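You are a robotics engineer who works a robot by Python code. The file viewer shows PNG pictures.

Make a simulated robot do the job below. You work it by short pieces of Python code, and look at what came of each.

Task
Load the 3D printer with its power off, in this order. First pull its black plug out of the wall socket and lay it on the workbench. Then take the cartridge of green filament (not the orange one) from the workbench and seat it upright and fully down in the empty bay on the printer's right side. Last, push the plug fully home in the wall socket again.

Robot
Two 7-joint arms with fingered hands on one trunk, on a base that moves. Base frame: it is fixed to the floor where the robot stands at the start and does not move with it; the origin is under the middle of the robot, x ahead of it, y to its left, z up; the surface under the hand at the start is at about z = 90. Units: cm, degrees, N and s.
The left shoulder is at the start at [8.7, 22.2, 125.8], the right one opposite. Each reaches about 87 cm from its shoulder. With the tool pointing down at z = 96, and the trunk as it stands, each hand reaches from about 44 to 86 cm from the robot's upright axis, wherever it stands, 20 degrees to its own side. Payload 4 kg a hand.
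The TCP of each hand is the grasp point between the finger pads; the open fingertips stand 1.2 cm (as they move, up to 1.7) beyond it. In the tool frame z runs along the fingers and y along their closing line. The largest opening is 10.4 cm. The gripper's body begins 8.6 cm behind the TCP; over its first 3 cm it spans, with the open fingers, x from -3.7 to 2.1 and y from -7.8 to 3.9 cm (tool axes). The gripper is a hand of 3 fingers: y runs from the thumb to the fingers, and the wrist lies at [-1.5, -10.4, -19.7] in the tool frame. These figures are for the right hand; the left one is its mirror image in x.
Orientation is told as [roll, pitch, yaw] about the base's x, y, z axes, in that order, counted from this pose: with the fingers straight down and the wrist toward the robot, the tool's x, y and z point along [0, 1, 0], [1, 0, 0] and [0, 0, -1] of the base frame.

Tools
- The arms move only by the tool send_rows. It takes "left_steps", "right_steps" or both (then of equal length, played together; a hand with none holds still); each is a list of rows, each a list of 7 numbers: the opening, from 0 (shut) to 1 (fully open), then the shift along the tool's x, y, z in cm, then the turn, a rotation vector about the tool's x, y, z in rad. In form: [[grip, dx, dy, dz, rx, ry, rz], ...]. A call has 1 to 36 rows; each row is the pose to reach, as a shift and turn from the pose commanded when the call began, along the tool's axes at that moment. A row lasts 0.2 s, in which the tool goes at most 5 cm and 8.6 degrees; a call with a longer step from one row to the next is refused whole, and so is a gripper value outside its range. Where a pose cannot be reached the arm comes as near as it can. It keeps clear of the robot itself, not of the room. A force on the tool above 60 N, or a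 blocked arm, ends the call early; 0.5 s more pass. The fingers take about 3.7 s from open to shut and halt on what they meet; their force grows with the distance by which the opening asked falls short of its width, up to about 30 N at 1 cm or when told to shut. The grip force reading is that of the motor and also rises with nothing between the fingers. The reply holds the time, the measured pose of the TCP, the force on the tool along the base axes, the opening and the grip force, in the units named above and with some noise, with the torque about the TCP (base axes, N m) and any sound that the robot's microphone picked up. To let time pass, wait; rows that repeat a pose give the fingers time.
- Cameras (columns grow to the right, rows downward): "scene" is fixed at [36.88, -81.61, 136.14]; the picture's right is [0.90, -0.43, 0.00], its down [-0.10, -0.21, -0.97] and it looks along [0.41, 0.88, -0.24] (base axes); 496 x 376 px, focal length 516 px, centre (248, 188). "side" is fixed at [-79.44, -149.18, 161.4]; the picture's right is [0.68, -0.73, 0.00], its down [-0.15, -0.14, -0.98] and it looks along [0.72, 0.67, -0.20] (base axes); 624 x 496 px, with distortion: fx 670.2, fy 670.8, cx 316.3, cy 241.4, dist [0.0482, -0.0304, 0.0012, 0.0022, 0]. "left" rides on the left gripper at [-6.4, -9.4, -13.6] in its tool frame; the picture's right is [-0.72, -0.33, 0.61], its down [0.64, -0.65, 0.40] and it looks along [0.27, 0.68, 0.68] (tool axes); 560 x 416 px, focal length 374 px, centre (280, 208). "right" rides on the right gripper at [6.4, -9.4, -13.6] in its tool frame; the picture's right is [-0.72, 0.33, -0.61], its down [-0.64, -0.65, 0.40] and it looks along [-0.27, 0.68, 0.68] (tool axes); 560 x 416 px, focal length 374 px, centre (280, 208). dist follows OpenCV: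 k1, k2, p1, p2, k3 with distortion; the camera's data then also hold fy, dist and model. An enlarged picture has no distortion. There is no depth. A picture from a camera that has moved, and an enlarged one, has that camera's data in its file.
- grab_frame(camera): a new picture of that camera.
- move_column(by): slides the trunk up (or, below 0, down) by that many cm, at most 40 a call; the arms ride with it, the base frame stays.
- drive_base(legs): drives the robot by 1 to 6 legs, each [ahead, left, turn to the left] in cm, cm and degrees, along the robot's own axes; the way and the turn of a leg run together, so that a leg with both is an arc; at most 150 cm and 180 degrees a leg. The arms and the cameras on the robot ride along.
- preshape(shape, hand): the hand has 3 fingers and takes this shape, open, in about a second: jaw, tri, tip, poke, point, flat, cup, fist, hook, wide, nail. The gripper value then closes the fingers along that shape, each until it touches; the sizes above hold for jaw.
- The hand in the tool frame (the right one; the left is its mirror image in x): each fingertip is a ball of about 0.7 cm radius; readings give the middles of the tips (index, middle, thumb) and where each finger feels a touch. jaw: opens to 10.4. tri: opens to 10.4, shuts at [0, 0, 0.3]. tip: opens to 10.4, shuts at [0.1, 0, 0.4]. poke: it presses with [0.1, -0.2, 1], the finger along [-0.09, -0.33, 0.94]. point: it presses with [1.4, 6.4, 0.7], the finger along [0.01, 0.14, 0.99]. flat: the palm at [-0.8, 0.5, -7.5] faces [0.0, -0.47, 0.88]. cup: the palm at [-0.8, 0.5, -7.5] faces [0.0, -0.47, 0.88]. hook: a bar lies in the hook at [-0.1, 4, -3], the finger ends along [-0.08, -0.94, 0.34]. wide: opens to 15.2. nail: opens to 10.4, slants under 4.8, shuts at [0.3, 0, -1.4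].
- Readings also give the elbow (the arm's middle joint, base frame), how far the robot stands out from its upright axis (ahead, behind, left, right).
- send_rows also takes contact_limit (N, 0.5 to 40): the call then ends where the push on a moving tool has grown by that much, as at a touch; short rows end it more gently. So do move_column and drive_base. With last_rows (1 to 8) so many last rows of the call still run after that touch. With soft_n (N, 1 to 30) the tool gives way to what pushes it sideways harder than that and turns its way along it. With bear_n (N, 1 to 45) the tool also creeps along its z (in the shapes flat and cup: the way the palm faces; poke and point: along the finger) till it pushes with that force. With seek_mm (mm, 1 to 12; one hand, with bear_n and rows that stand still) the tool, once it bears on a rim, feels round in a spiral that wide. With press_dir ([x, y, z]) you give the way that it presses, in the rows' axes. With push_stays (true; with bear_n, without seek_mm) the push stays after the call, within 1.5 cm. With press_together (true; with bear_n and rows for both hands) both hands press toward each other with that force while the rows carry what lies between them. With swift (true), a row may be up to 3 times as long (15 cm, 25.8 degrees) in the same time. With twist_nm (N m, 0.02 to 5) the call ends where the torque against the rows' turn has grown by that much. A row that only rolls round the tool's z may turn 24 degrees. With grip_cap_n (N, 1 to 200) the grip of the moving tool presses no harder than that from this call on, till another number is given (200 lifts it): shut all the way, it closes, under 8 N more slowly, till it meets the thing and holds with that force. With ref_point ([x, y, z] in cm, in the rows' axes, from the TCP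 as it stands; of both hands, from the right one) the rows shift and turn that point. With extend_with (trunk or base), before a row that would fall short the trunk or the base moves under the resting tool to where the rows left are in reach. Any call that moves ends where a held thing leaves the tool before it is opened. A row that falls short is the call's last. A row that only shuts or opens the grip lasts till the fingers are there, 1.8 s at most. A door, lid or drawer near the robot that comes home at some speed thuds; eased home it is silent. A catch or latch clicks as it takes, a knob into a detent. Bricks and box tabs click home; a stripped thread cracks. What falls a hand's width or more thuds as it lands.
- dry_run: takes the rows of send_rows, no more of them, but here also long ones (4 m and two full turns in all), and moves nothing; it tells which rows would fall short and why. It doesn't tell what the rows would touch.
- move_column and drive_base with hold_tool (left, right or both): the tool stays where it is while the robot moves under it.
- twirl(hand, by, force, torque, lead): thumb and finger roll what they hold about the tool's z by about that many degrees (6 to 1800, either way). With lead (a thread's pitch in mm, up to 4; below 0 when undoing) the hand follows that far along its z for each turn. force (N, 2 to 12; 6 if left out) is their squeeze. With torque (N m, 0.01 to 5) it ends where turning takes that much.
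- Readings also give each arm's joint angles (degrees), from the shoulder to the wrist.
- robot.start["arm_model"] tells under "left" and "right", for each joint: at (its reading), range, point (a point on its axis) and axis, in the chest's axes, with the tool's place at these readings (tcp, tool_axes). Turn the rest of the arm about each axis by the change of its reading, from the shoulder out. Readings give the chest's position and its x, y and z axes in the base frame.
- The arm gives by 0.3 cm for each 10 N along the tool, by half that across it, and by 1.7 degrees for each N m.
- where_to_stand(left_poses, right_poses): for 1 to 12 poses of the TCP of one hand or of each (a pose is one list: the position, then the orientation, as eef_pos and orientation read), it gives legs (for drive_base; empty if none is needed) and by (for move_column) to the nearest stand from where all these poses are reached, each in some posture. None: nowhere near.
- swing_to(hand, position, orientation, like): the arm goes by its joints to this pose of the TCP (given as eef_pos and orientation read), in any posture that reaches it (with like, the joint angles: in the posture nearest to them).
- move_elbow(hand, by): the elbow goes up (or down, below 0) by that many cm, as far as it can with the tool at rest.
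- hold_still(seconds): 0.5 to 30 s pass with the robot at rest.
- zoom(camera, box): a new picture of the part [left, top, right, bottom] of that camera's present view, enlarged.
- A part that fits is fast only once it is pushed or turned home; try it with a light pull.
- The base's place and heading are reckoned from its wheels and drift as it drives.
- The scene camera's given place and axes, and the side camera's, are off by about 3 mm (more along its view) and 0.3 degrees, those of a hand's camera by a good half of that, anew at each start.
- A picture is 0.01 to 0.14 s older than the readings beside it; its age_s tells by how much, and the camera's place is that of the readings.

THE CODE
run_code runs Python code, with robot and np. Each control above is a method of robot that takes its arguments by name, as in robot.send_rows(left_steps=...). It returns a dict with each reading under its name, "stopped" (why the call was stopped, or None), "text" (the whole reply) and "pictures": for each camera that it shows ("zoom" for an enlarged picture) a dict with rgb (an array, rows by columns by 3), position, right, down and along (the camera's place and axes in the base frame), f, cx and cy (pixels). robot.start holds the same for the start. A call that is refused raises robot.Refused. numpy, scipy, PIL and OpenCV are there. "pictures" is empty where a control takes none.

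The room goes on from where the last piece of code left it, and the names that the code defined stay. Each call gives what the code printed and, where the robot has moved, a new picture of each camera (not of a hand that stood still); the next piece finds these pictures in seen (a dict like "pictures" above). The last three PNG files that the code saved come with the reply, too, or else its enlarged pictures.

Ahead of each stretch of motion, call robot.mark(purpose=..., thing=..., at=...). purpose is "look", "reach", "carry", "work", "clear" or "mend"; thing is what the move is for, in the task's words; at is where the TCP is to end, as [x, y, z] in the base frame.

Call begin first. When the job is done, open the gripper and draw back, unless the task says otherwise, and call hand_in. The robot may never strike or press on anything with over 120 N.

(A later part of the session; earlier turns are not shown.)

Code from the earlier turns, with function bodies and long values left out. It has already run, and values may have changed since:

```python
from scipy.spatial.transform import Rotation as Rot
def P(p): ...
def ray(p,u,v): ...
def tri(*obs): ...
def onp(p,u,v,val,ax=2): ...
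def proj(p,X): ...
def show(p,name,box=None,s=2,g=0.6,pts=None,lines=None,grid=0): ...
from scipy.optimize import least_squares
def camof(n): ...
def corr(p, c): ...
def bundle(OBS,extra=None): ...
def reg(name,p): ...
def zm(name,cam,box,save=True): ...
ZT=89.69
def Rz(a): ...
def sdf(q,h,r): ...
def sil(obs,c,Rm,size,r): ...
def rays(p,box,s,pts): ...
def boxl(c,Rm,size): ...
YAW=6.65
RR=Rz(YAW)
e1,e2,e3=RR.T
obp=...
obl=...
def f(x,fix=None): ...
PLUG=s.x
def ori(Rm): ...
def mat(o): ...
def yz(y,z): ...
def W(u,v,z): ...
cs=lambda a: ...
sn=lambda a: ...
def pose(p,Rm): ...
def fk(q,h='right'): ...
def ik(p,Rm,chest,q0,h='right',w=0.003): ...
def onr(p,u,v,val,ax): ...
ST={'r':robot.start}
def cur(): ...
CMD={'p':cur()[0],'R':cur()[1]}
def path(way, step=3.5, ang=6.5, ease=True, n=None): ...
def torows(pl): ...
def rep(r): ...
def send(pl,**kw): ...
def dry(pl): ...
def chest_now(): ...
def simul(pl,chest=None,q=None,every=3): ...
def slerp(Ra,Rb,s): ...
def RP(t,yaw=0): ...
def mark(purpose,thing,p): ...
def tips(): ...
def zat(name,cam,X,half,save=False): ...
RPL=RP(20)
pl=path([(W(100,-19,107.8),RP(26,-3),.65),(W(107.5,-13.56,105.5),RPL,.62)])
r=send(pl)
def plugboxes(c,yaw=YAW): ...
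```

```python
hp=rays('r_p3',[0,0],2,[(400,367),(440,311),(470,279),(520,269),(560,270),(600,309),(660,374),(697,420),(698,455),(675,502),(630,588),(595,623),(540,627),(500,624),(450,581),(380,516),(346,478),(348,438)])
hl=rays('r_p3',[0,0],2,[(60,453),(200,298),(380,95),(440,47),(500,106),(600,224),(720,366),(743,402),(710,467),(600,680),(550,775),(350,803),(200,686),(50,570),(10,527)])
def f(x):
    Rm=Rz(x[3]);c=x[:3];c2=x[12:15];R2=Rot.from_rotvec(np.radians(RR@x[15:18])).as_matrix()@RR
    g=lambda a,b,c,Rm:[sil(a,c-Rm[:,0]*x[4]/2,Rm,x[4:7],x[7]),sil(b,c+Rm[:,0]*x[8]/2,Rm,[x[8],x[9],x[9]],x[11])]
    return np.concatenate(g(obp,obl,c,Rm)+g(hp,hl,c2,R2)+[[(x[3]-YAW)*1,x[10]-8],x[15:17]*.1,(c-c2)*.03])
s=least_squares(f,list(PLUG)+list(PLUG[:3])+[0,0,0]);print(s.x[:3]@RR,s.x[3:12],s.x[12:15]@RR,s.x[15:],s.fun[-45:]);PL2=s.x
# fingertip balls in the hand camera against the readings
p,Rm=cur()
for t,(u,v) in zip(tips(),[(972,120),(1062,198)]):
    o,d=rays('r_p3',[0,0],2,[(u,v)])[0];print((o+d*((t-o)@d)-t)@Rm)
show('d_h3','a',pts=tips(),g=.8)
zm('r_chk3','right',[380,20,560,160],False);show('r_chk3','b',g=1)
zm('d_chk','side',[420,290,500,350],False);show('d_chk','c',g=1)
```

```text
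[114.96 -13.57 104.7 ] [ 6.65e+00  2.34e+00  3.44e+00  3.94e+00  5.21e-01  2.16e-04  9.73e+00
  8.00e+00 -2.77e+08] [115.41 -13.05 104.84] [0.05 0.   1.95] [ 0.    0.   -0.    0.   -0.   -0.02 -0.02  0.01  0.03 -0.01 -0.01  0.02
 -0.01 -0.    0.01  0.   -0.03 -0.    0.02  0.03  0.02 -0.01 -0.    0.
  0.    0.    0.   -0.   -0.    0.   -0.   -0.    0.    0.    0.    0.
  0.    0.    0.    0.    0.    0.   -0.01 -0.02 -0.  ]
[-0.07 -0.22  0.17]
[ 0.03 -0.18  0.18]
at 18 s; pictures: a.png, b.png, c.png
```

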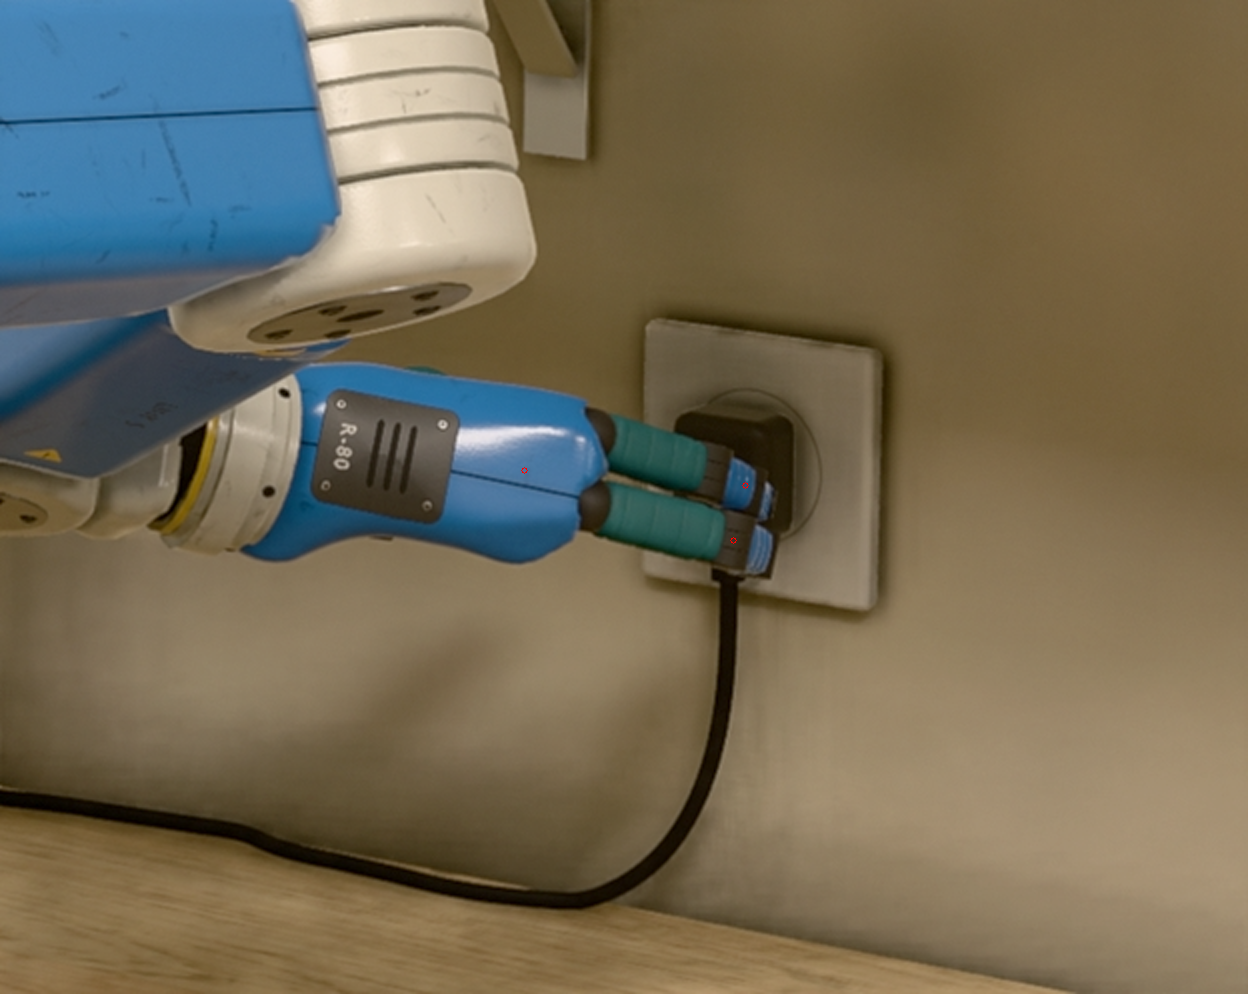

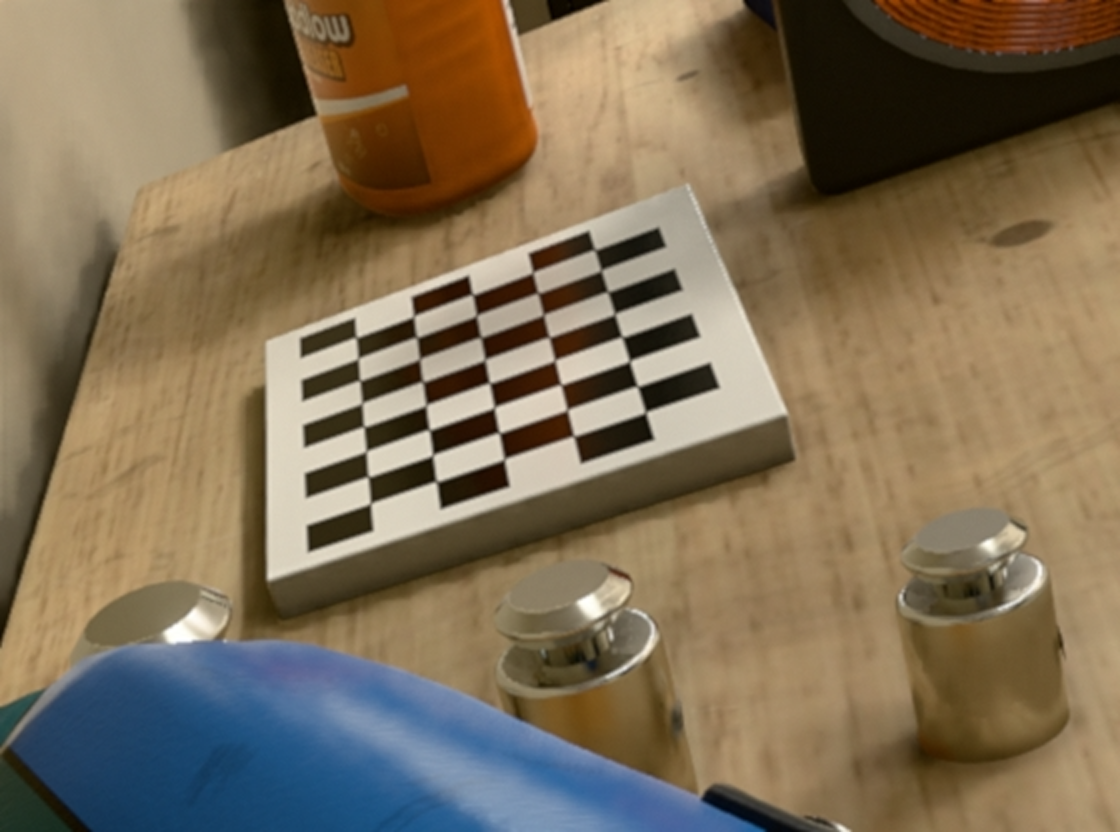

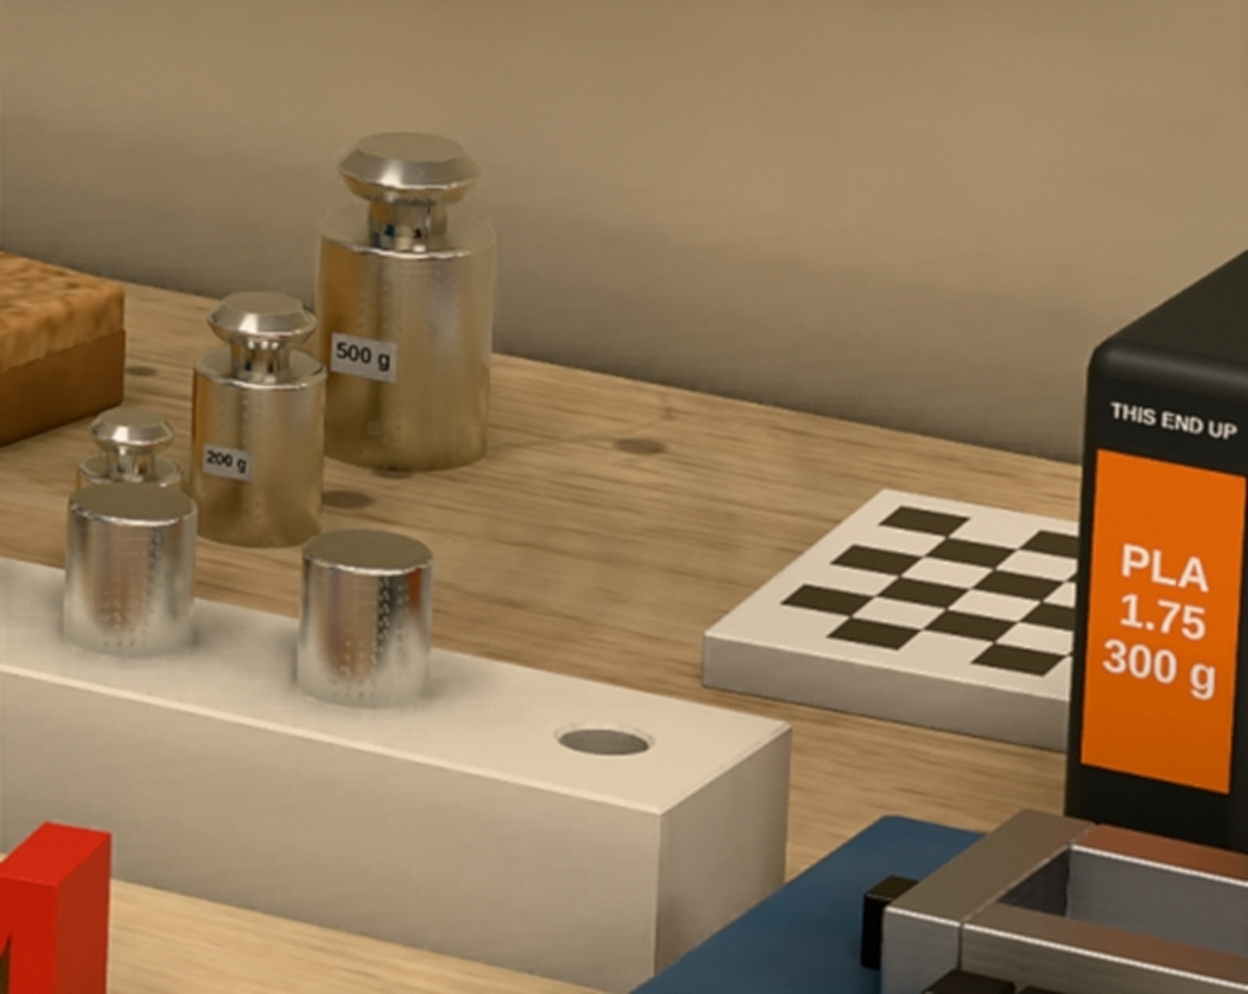

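```python
x0=np.array(list(PLUG)+list(PLUG[:3])+[0,0,0]);lo=x0-5;hi=x0+5;lo[[7,8,11]]=[.3,.6,.1];hi[[7,8,11]]=[.7,1.3,.45]
s=least_squares(f,x0,bounds=(lo,hi));print(s.x[:3]@RR,s.x[3:12],s.x[12:15]@RR,s.x[15:],s.fun[-45:]);PL2=s.x
def ang(a,b): d=(b-a)@RR;return np.degrees(np.arctan2(d[1],d[0]))
def pz(p,pts,z,s=2): 
    return [o+d*(z-o[2])/d[2] for o,d in rays(p,[0,0],s,pts)]
a=pz('r_chk2',[(122,828),(300,405),(465,15)],ZT);print(np.array(a)@RR,ang(a[0],a[2]))
a=pz('r_chk3',[(3,645),(137,192)],ZT);print(np.array(a)@RR,ang(*a))
a=pz('r_chk3',[(268,582),(266,342),(689,186),(786,413)],ZT+1.2);print(np.array(a)@RR,ang(a[0],a[1]),ang(a[3],a[0]))
a=pz('r_chk2',[(457,343),(496,150),(690,117)],ZT+1.2);print(np.array(a)@RR,ang(a[0],a[1]),ang(a[2],a[1]))
a=pz('d_chk',[(884,490),(704,635),(1060,697)],ZT+1.2);print(np.array(a)@RR,ang(a[1],a[0]),ang(a[1],a[2]))
a=pz('d_chk',[(140,286),(1070,463)],ZT);print(np.array(a)@RR,ang(*a))
print('knots',np.array(pz('r_chk2',[(506,558),(305,765),(231,668)],ZT))@RR,np.array(pz('d_chk',[(348,499),(141,371)],ZT))@RR,onp('r_wall',430,291,ZT)@RR)
```

```text
[115.   -13.56 104.71] [6.65 2.41 3.46 3.96 0.57 0.94 8.42 8.   0.35] [115.45 -13.08 104.86] [ 0.1  -0.4   0.48] [ 0.01  0.01  0.02 -0.    0.03 -0.04 -0.03  0.01  0.04  0.01 -0.02  0.01
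 -0.01 -0.01  0.01  0.03 -0.02  0.01  0.02  0.02  0.01 -0.02 -0.03  0.03
 -0.   -0.02  0.01 -0.01  0.    0.01 -0.01 -0.04 -0.01 -0.01  0.   -0.
  0.    0.    0.    0.    0.01 -0.04 -0.01 -0.02 -0.  ]
[[115.08 -35.33  89.69]
 [115.26 -53.7   89.69]
 [115.54 -89.86  89.69]] -89.5173927149233
[[115.21 -58.68  89.69]
 [115.43 -92.64  89.69]] -89.63626246520693
[[107.59 -55.48  90.89]
 [108.72 -70.49  90.89]
 [ 97.78 -71.17  90.89]
 [ 96.66 -56.41  90.89]] -85.69242650958743 4.87703353571539
[[107.55 -55.67  90.89]
 [108.8  -70.63  90.89]
 [ 97.86 -71.4   90.89]] -85.22551624435943 4.046226444212007
[[107.08 -55.74  90.89]
 [ 96.13 -56.56  90.89]
 [ 96.84 -63.85  90.89]] 4.278031679869776 -84.43607529069219
[[114.38 -34.64  89.69]
 [114.69 -56.83  89.69]] -89.20010180088248
knots [[103.49 -45.24  89.69]
 [109.07 -37.5   89.69]
 [113.37 -40.94  89.69]] [[103.14 -45.31  89.69]
 [108.63 -37.59  89.69]] [113.12 -41.09  89.69]
at 18 s; pictures: none, as the robot has not moved
```

```python
PG=W(113.85,-13.18,105.2)
pl=path([(PG,RPL,.5)],step=1.5)
mark('reach','black plug',PG);r=send(pl,contact_limit=6)
zat('r_p4','right',W(114,-13.2,104.7),100);SOCK=PL2[12:15].copy()
show('r_p4','a',g=.5,lines=plugboxes(SOCK),pts=tips())
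zm('s_p4','scene',[385,175,465,255],False);show('s_p4','b',g=.6)
print(tips()@RR)
```

```text
t 21.2 stopped None | room [113.63 -13.21 105.2 ] cmd [113.85 -13.18 105.2 ] rot err [-0.1   0.1  -0.05] F room [-0.76  0.39  0.1 ]
right_eef_pos: [114.39, 0.04, 105.2]
right_orientation: [69.9, -0.1, -83.4]
right_ft_force: [-0.8, 0.3, 0.1]
right_wrist_torque: [-0.01, -0.01, -0.02]
right_width: 5.22
right_gripper_force: 0.0
right_shape: jaw
right_fingertips: [[0.64, 3.25, 0.47], [-1.07, 3.41, 0.4], [-0.07, -3.21, 0.29]]
right_joint angles: [69.7, 61.8, -92.8, 58.5, -153.5, 77.7, 10.8]
right_elbow: [73.68, -12.86, 124.11]
right joints allow a turn about the tool's z of: [360.0, -60.0]
trunk travel left (down, up): [-66.4, 27.6]
robot x, y, heading: [19.59, -3.54, 44.4]
chest position: [19.95, -3.29, 124.81]
stops so far: 1
[[114.28 -16.46 105.65]
 [113.63 -16.62 104.06]
 [113.88 -10.   105.03]]
at 21 s; pictures: scene, right, side, a.png, b.png
```

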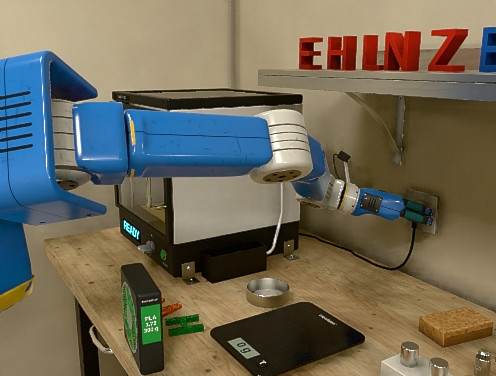

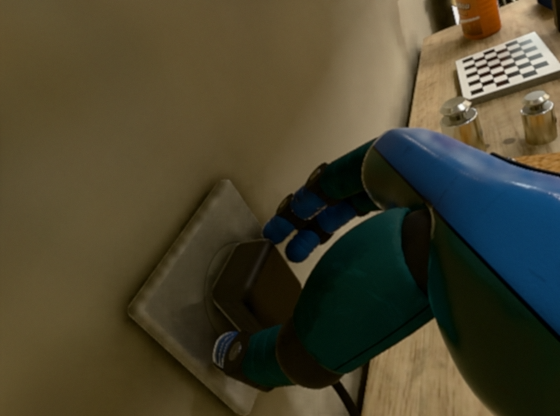

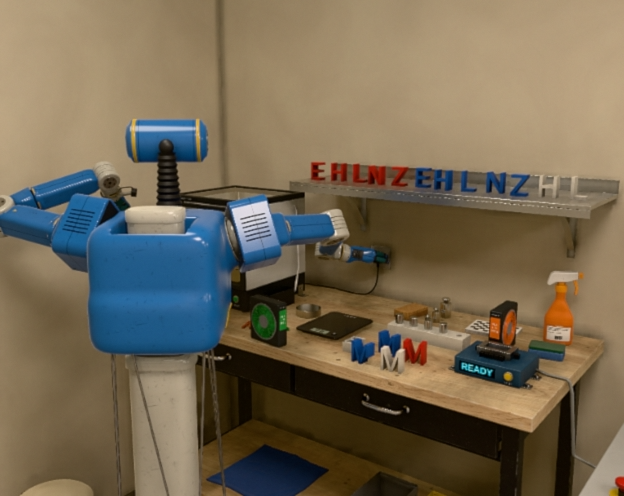

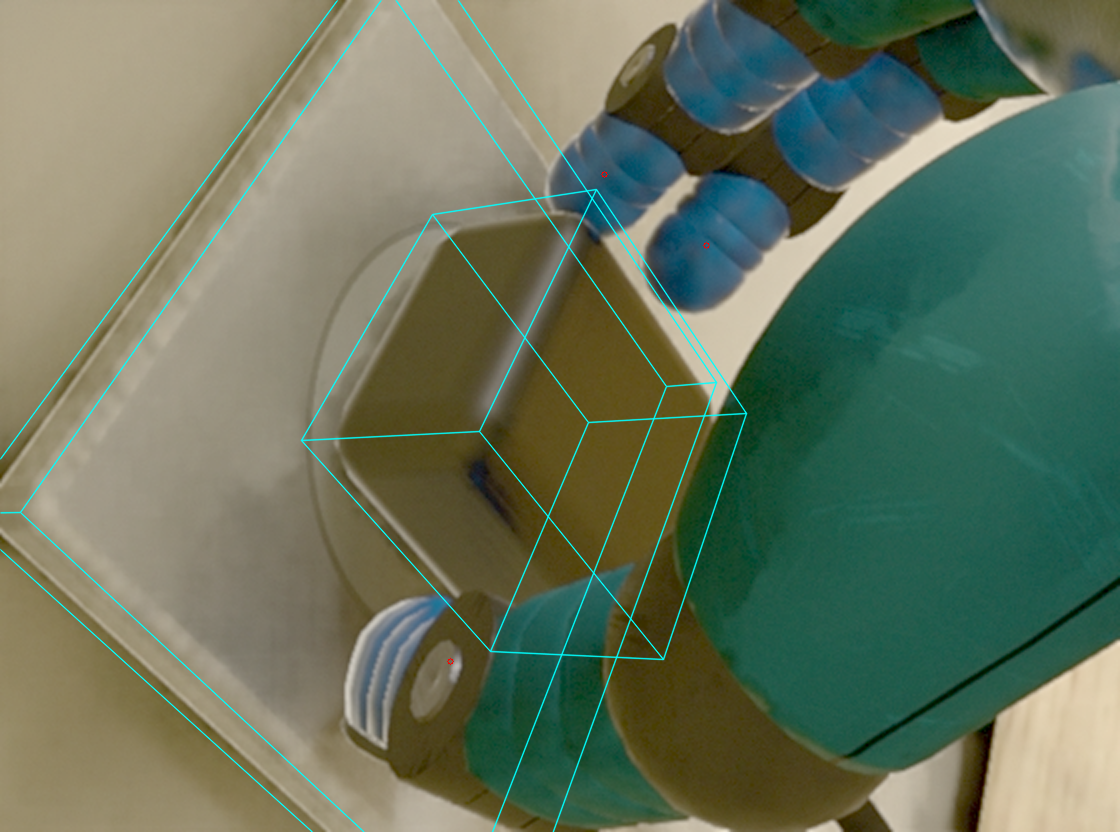

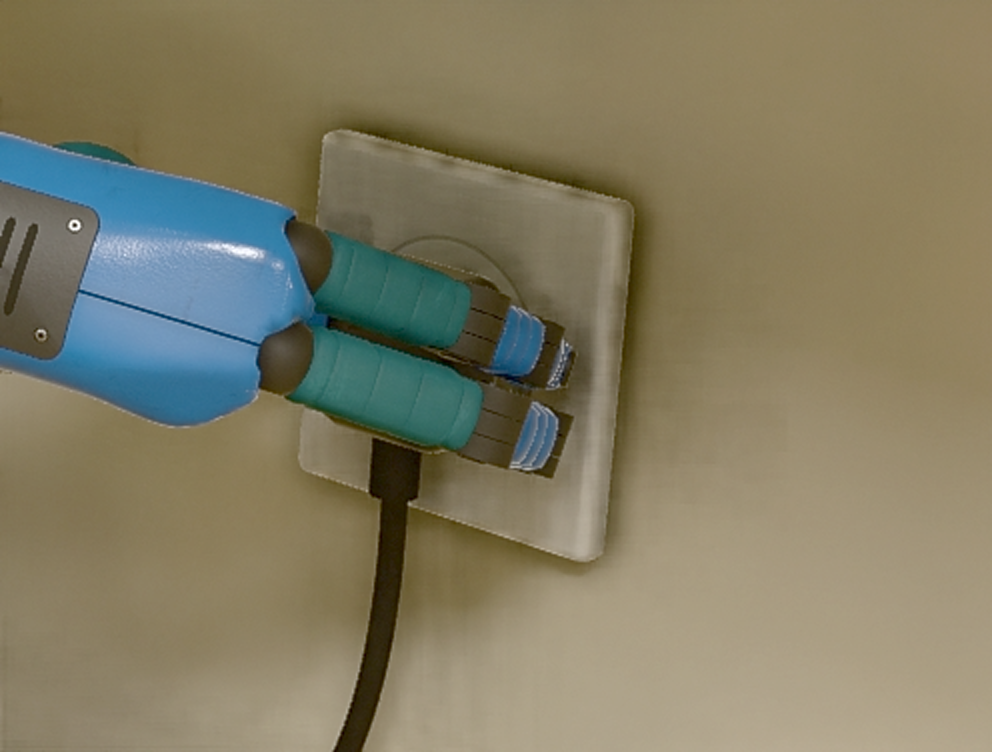

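```python
PG=W(114.05,-13.15,105.25)
mark('reach','black plug',PG)
r=send([(PG,RPL,.42),(PG,RPL,0),(PG,RPL,0),(PG,RPL,0)])
BOXH=[130,180,400,380]
zm('r_p5','right',BOXH,False);G1=cur()
show('r_p5','a',g=.5,lines=plugboxes(SOCK),pts=tips())
zm('s_p5','scene',[385,175,465,255],False);show('s_p5','b',g=.6)
print(tips()@RR)
```

```text
t 23.7 stopped None | room [113.92 -13.22 105.37] cmd [114.05 -13.15 105.25] rot err [-0.1   0.1  -0.05] F room [2.19 0.65 0.1 ]
right_eef_pos: [114.68, 0.06, 105.37]
right_orientation: [69.9, -0.1, -83.4]
right_ft_force: [2.1, 0.9, 0.1]
right_mean force: [0.77, 0.41, 0.47]
right_wrist_torque: [0.0, -0.05, 0.0]
right_width: 2.78
right_gripper_force: 30.3
right_shape: jaw
right_fingertips: [[0.53, 2.02, 0.37], [-1.09, 2.13, 0.28], [0.03, -2.32, 0.27]]
right_touch: [[0.51, 1.7, 0.45], [-1.09, 1.65, 0.39], [-0.01, -1.91, 0.33]]
right_joint angles: [69.8, 61.6, -92.7, 57.9, -153.5, 77.3, 10.5]
right_elbow: [73.55, -12.58, 123.73]
right joints allow a turn about the tool's z of: [360.0, -60.0]
trunk travel left (down, up): [-66.4, 27.6]
robot x, y, heading: [19.59, -3.54, 44.4]
chest position: [19.97, -3.27, 124.81]
stops so far: 1
[[114.44 -15.24 105.74]
 [113.8  -15.35 104.25]
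 [114.18 -10.9  105.3 ]]
at 24 s; pictures: scene, right, side, a.png, b.png
```

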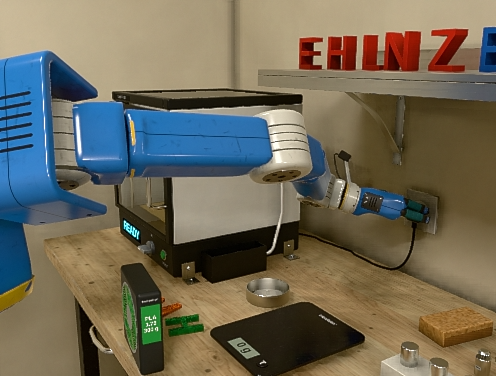

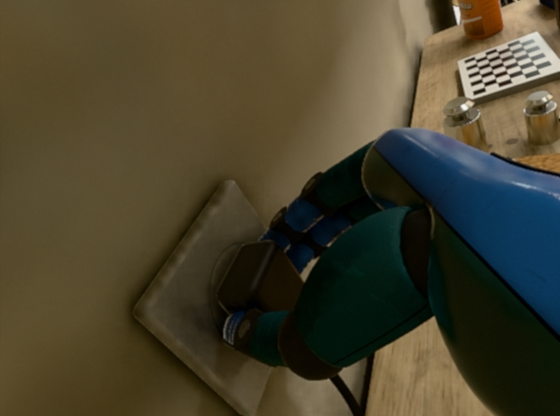

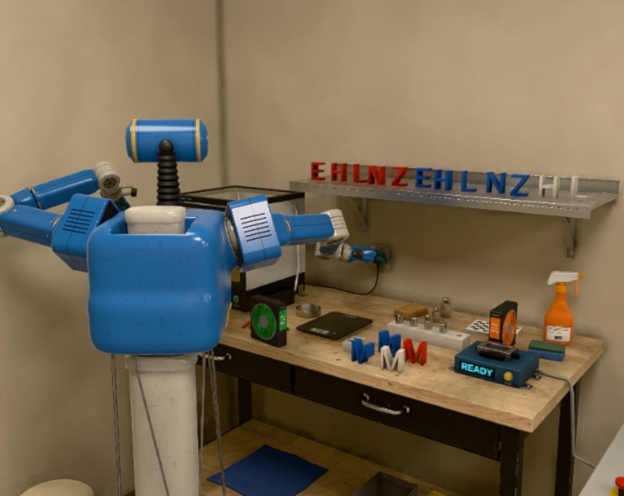

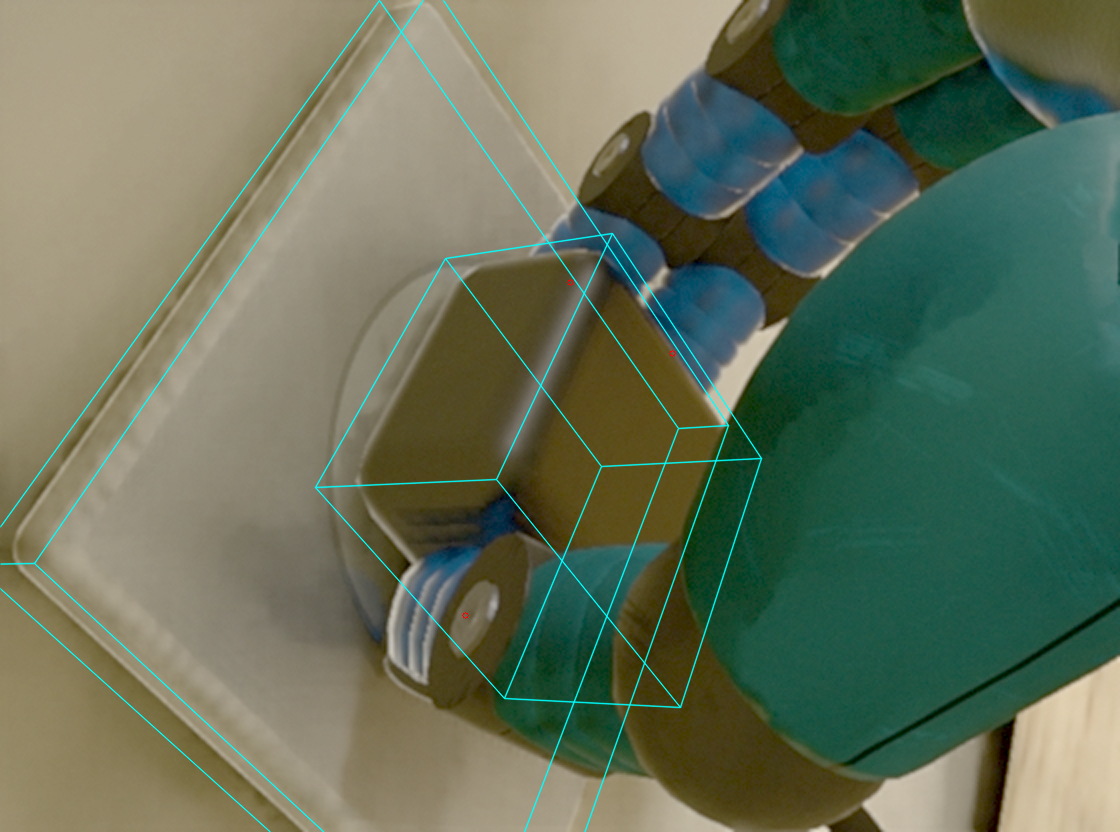

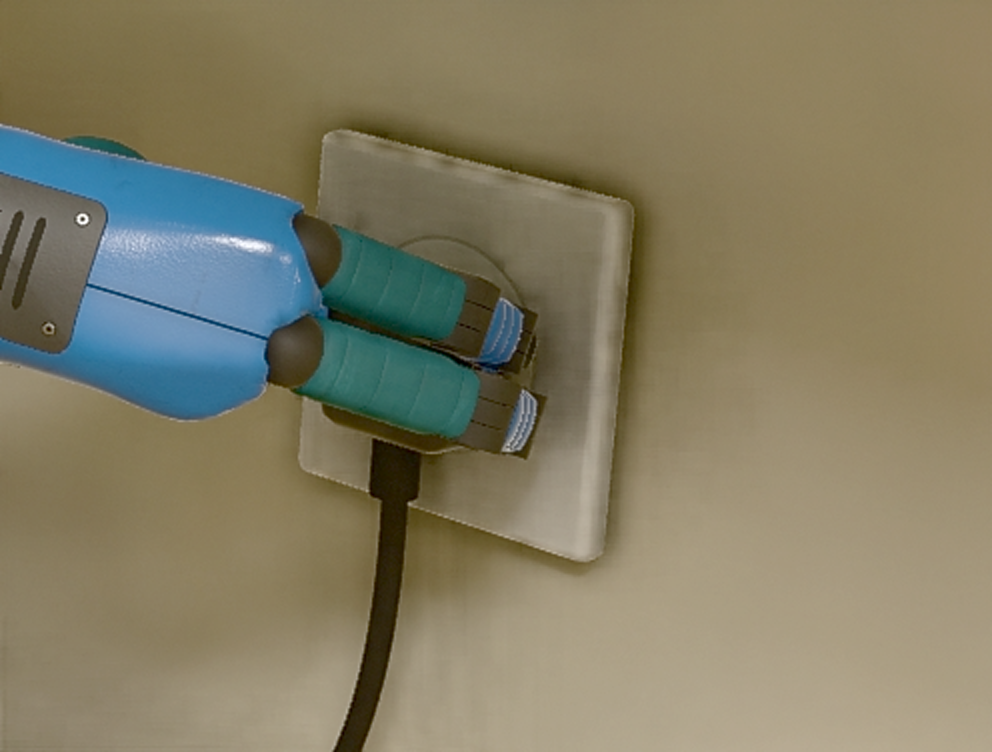

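```python
TOUCH1=r['right_touch'];TIPS1=r['right_fingertips']
pl=[(PG-e1*d,RPL,0) for d in(.15,.4,.7,1.0,1.35,1.75,2.2,2.7,3.3,4.1,5,5.7,6)]
mark('work','black plug',pl[-1][0]);r=send(pl)
zm('r_p6','right',BOXH,False);G1o=cur()
show('r_p6','a',g=.5)
zat('r_sock6','right',SOCK,100);show('r_sock6','b',g=.6)
zm('s_p6','scene',[350,170,460,280],False);show('s_p6','c',g=.6)
```

```text
t 26.6 stopped None | room [107.87 -13.28 105.46] cmd [108.05 -13.15 105.25] rot err [-0.1   0.1  -0.05] F room [-0.03  0.61 -0.7 ]
right_eef_pos: [108.68, -0.7, 105.46]
right_orientation: [69.9, -0.1, -83.4]
right_ft_force: [-0.1, 0.6, -0.7]
right_wrist_torque: [0.02, -0.02, 0.01]
right_width: 2.64
right_gripper_force: 29.8
right_shape: jaw
right_fingertips: [[0.53, 2.02, 0.37], [-1.01, 2.14, 0.27], [0.04, -2.25, 0.26]]
right_touch: [[0.47, 1.65, 0.39], [-0.97, 1.7, 0.26], [0.09, -1.96, 0.32]]
right_joint angles: [70.5, 69.6, -94.6, 78.5, -153.9, 88.0, 17.3]
right_elbow: [73.41, -16.77, 126.05]
right joints allow a turn about the tool's z of: [360.0, -50.0]
trunk travel left (down, up): [-66.4, 27.6]
robot x, y, heading: [19.59, -3.54, 44.4]
chest position: [20.01, -3.44, 124.91]
heard: pop
stops so far: 1
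at 27 s; pictures: scene, right, side, a.png, b.png, c.png
```

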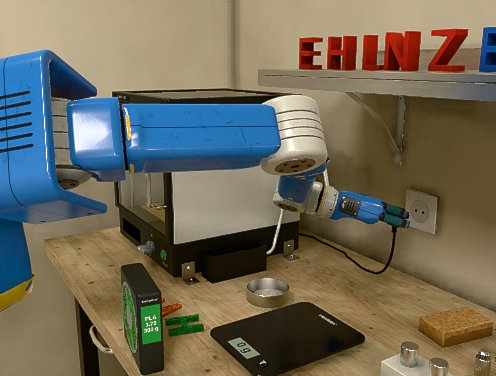

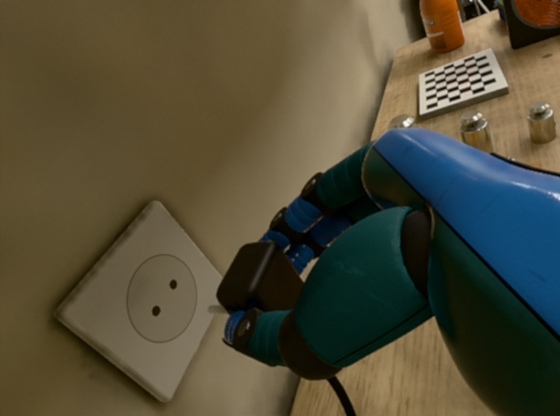

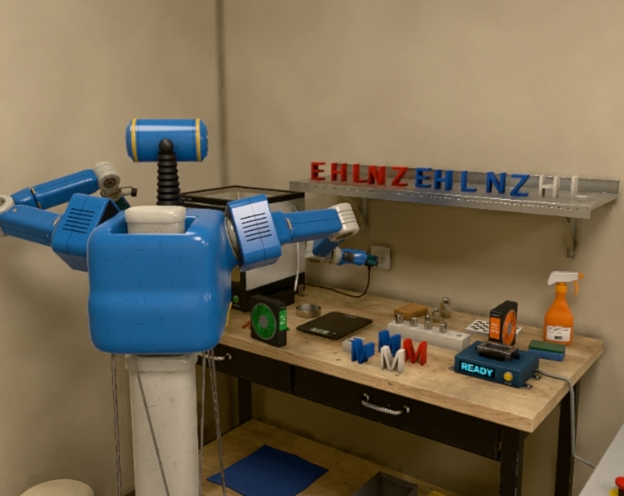

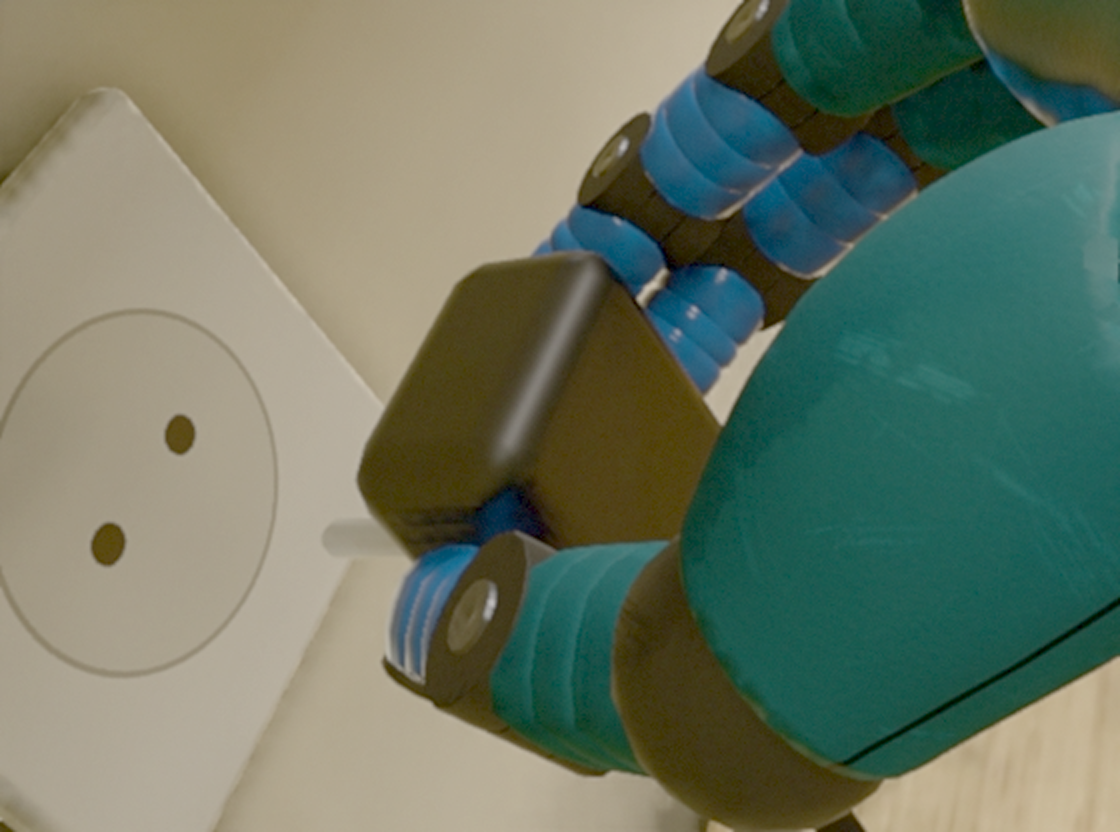

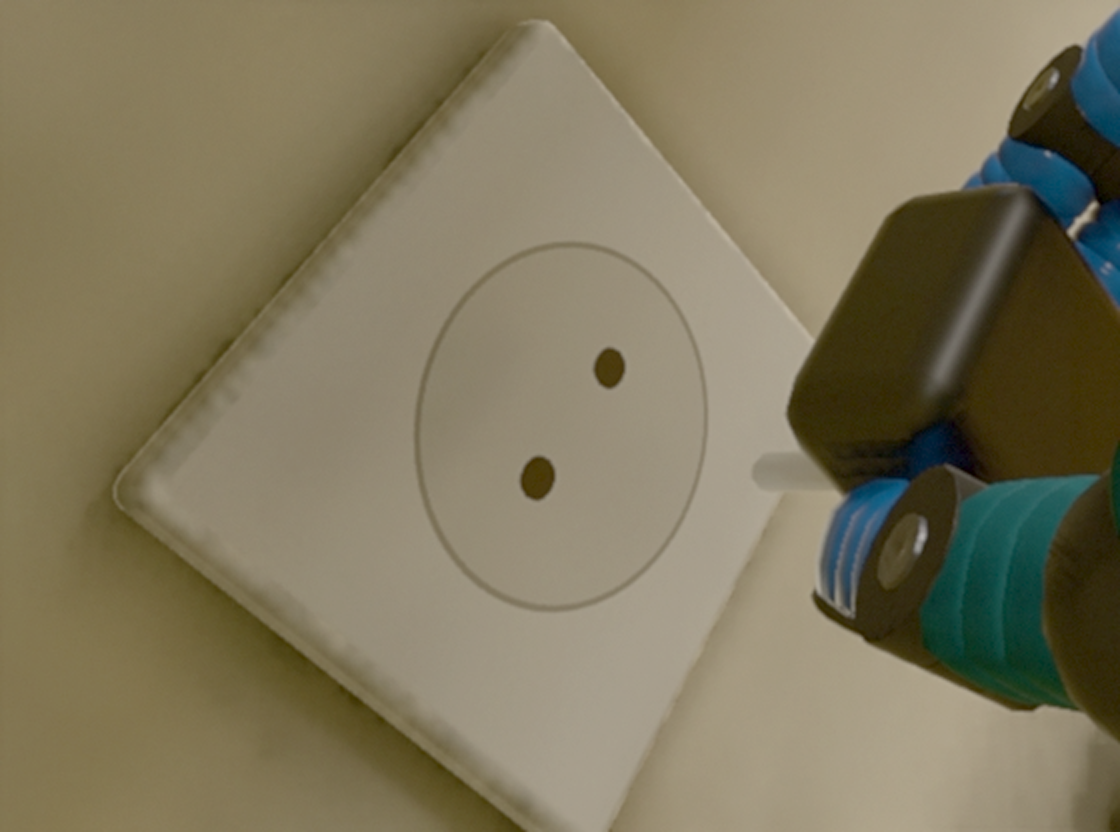

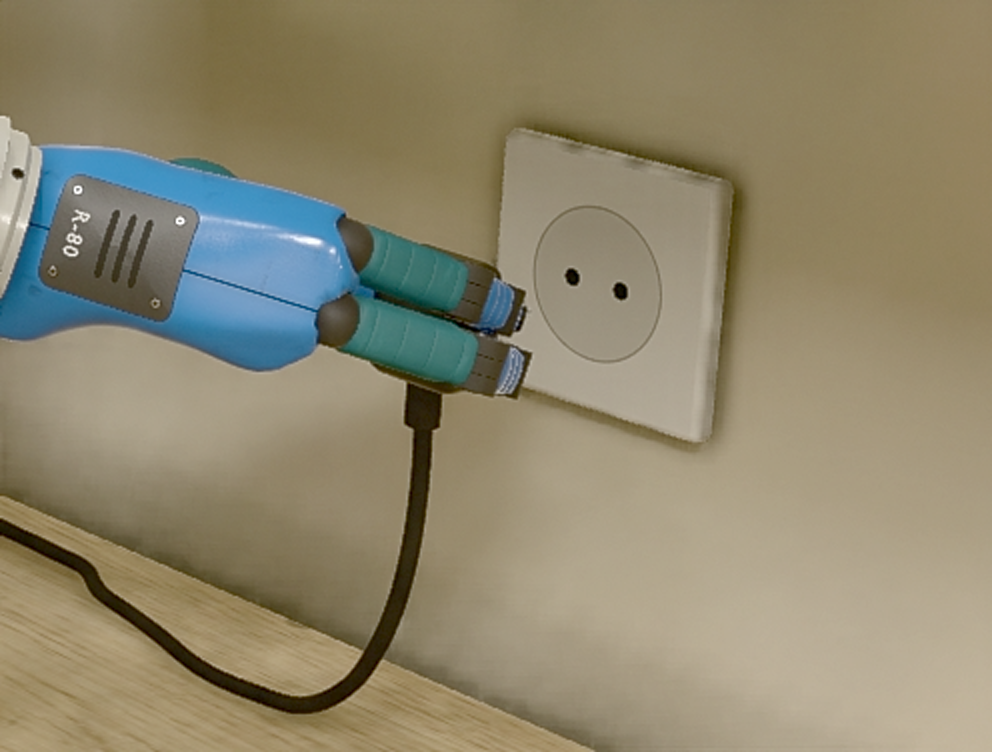

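```python
zm('s_c6','scene',[290,205,420,300],False);show('s_c6','a',g=.8,grid=20)
zm('d_c6','side',[295,255,385,310],False);show('d_c6','b',g=.8,grid=20)
```

```text
at 27 s; pictures: a.png, b.png
```

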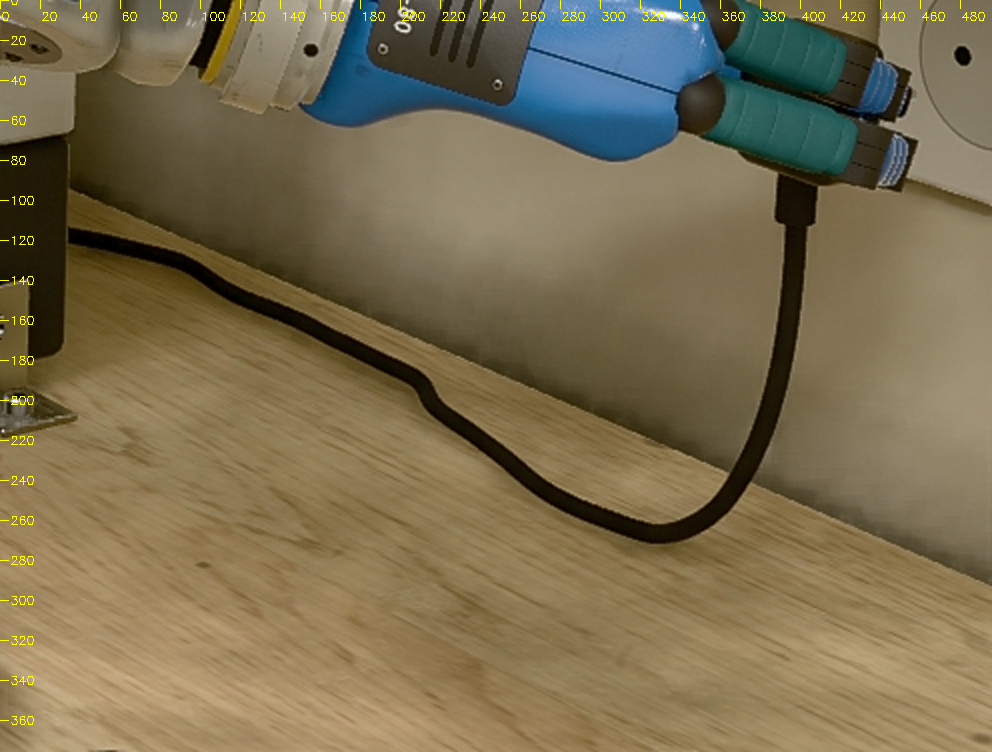

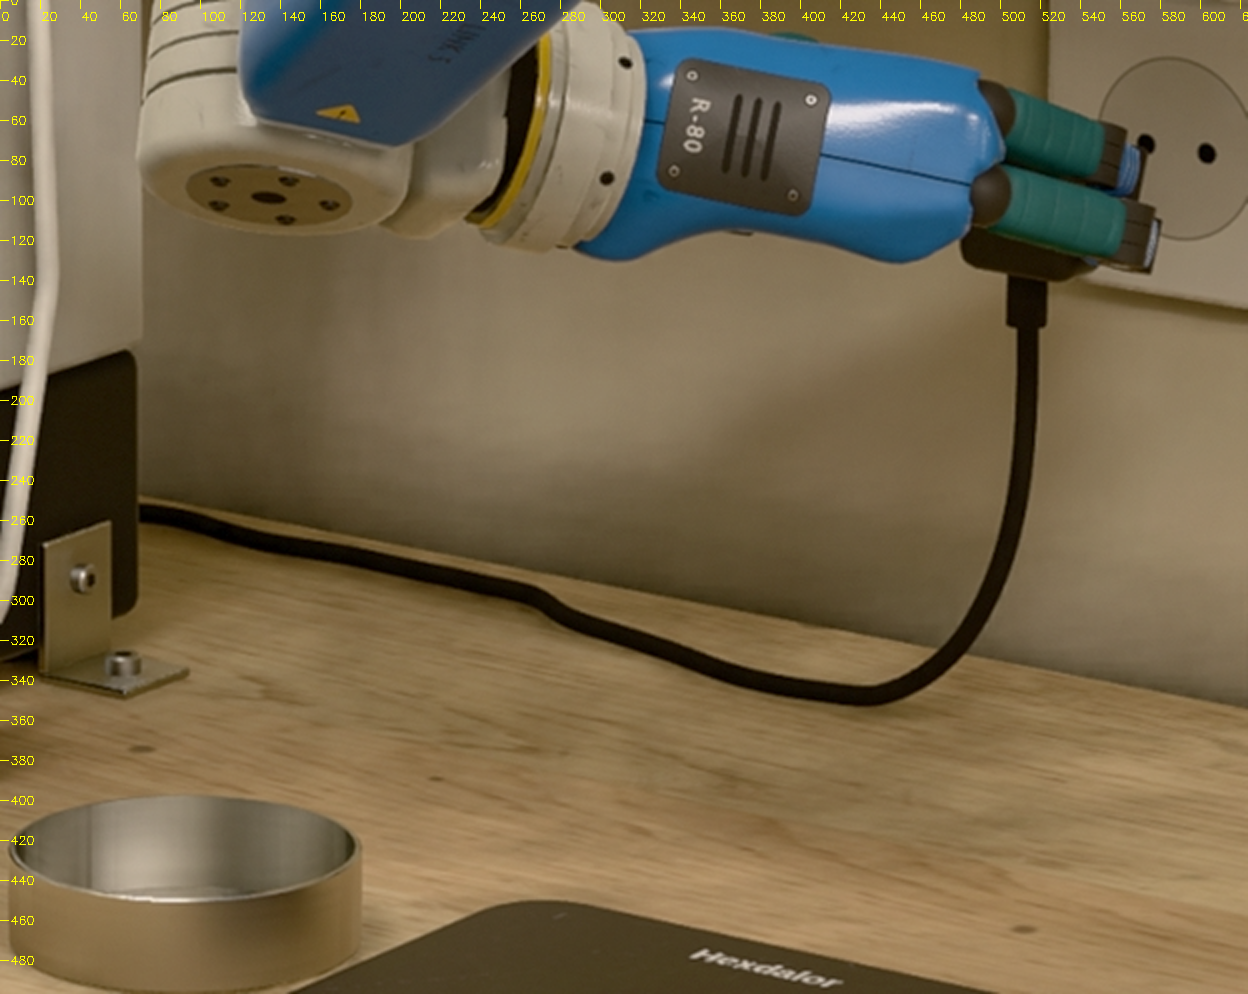

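```python
FC=(SOCK-G1[0])@G1[1];RIN=G1[1].T@RR;print(FC)
RL=RP(66);fc=W(103.5,-13.2,ZT+.15+1.41);PLAY=fc-RL@FC;print(PLAY@RR)
pl=path([(W(103.6,-13.2,99.5),RP(48),0),(PLAY+e3*1.2,RL,0)],step=2.5,ang=6);simul(pl)
mark('carry','black plug',PLAY);r=send(pl)
if not r['stopped']:
    pl=[(PLAY+e3*d,RL,0) for d in np.arange(1.0,-.9,-.2)]
    r=send(pl,contact_limit=2.5)
zm('r_p7','right',BOXH,False);show('r_p7','a',g=.6)
zat('s_p7','scene',fc,32);show('s_p7','b',g=.7)
zat('d_p7','side',fc,42);show('d_p7','c',g=.7)
```

```text
[ 0.05 -0.14  1.62]
[102.8  -13.34  92.71]
0 [  70.   69.  -94.   78. -152.   87.   16.] 0.0 [[71.0, -25.0, 126.0], [89.0, -3.0, 111.0]] [108. -13. 105.]
3 [  71.   71.  -93.   81. -140.   88.    5.] 0.0 [[71.0, -26.0, 127.0], [88.0, -3.0, 113.0]] [105. -13. 102.]
6 [  70.   69.  -91.   74. -127.   86.  -10.] 0.0 [[71.0, -25.0, 126.0], [90.0, -3.0, 113.0]] [103. -13.  98.]
9 [  68.   64.  -89.   63. -119.   85.  -23.] 0.0 [[71.0, -23.0, 124.0], [93.0, -3.0, 111.0]] [103. -13.  94.]
t 29.1 stopped None | room [102.54 -13.42  94.63] cmd [102.8  -13.34  93.91] rot err [-0.1  -0.    0.05] F room [ 3.25 -1.49  9.7 ]
right_eef_pos: [103.4, -1.46, 94.63]
right_orientation: [24.0, -0.1, -83.3]
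right_ft_force: [3.4, -1.1, 9.7]
right_wrist_torque: [0.01, 0.12, 0.01]
right_width: 2.71
right_gripper_force: 29.7
right_shape: jaw
right_fingertips: [[0.53, 2.02, 0.37], [-1.01, 2.14, 0.27], [0.04, -2.25, 0.26]]
right_touch: [[0.56, 1.69, 0.47], [-0.98, 1.71, 0.27], [0.13, -1.84, 0.31]]
right_joint angles: [68.8, 65.4, -89.3, 65.2, -119.0, 85.4, -22.8]
right_elbow: [73.39, -14.82, 124.45]
right joints allow a turn about the tool's z of: [60.0, -80.0]
trunk travel left (down, up): [-66.4, 27.6]
robot x, y, heading: [19.59, -3.54, 44.4]
chest position: [19.77, -3.34, 125.08]
stops so far: 1
t 30.6 stopped stopped in row 5 (right hand): the force on the tool changed by as much as was asked; the commanded pose now lies on the row's line, as far along as the tool got | room [102.64 -13.45  94.21] cmd [102.64 -13.45  94.21] rot err [0. 0. 0.] F room [ 2.49 -0.19  5.2 ]
right_eef_pos: [103.51, -1.47, 94.21]
right_orientation: [24.0, 0.0, -83.4]
right_ft_force: [2.5, 0.1, 5.2]
right_wrist_torque: [0.0, 0.16, -0.01]
right_width: 2.64
right_gripper_force: 30.0
right_shape: jaw
right_fingertips: [[0.53, 2.02, 0.37], [-1.15, 2.07, 0.24], [0.04, -2.25, 0.26]]
right_touch: [[0.49, 1.73, 0.4], [-1.26, 1.74, 0.24], [0.12, -1.93, 0.3]]
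right_joint angles: [68.5, 64.9, -89.3, 64.4, -119.0, 85.0, -22.8]
right_elbow: [73.4, -15.15, 124.46]
right joints allow a turn about the tool's z of: [60.0, -80.0]
trunk travel left (down, up): [-66.5, 27.5]
robot x, y, heading: [19.59, -3.54, 44.4]
chest position: [20.03, -3.31, 124.92]
stops so far: 1
stopped in row 5 (right hand): the force on the tool changed by as much as was asked; the commanded pose now lies on the row's line, as far along as the tool got
at 32 s; pictures: scene, right, side, a.png, b.png, c.png
```

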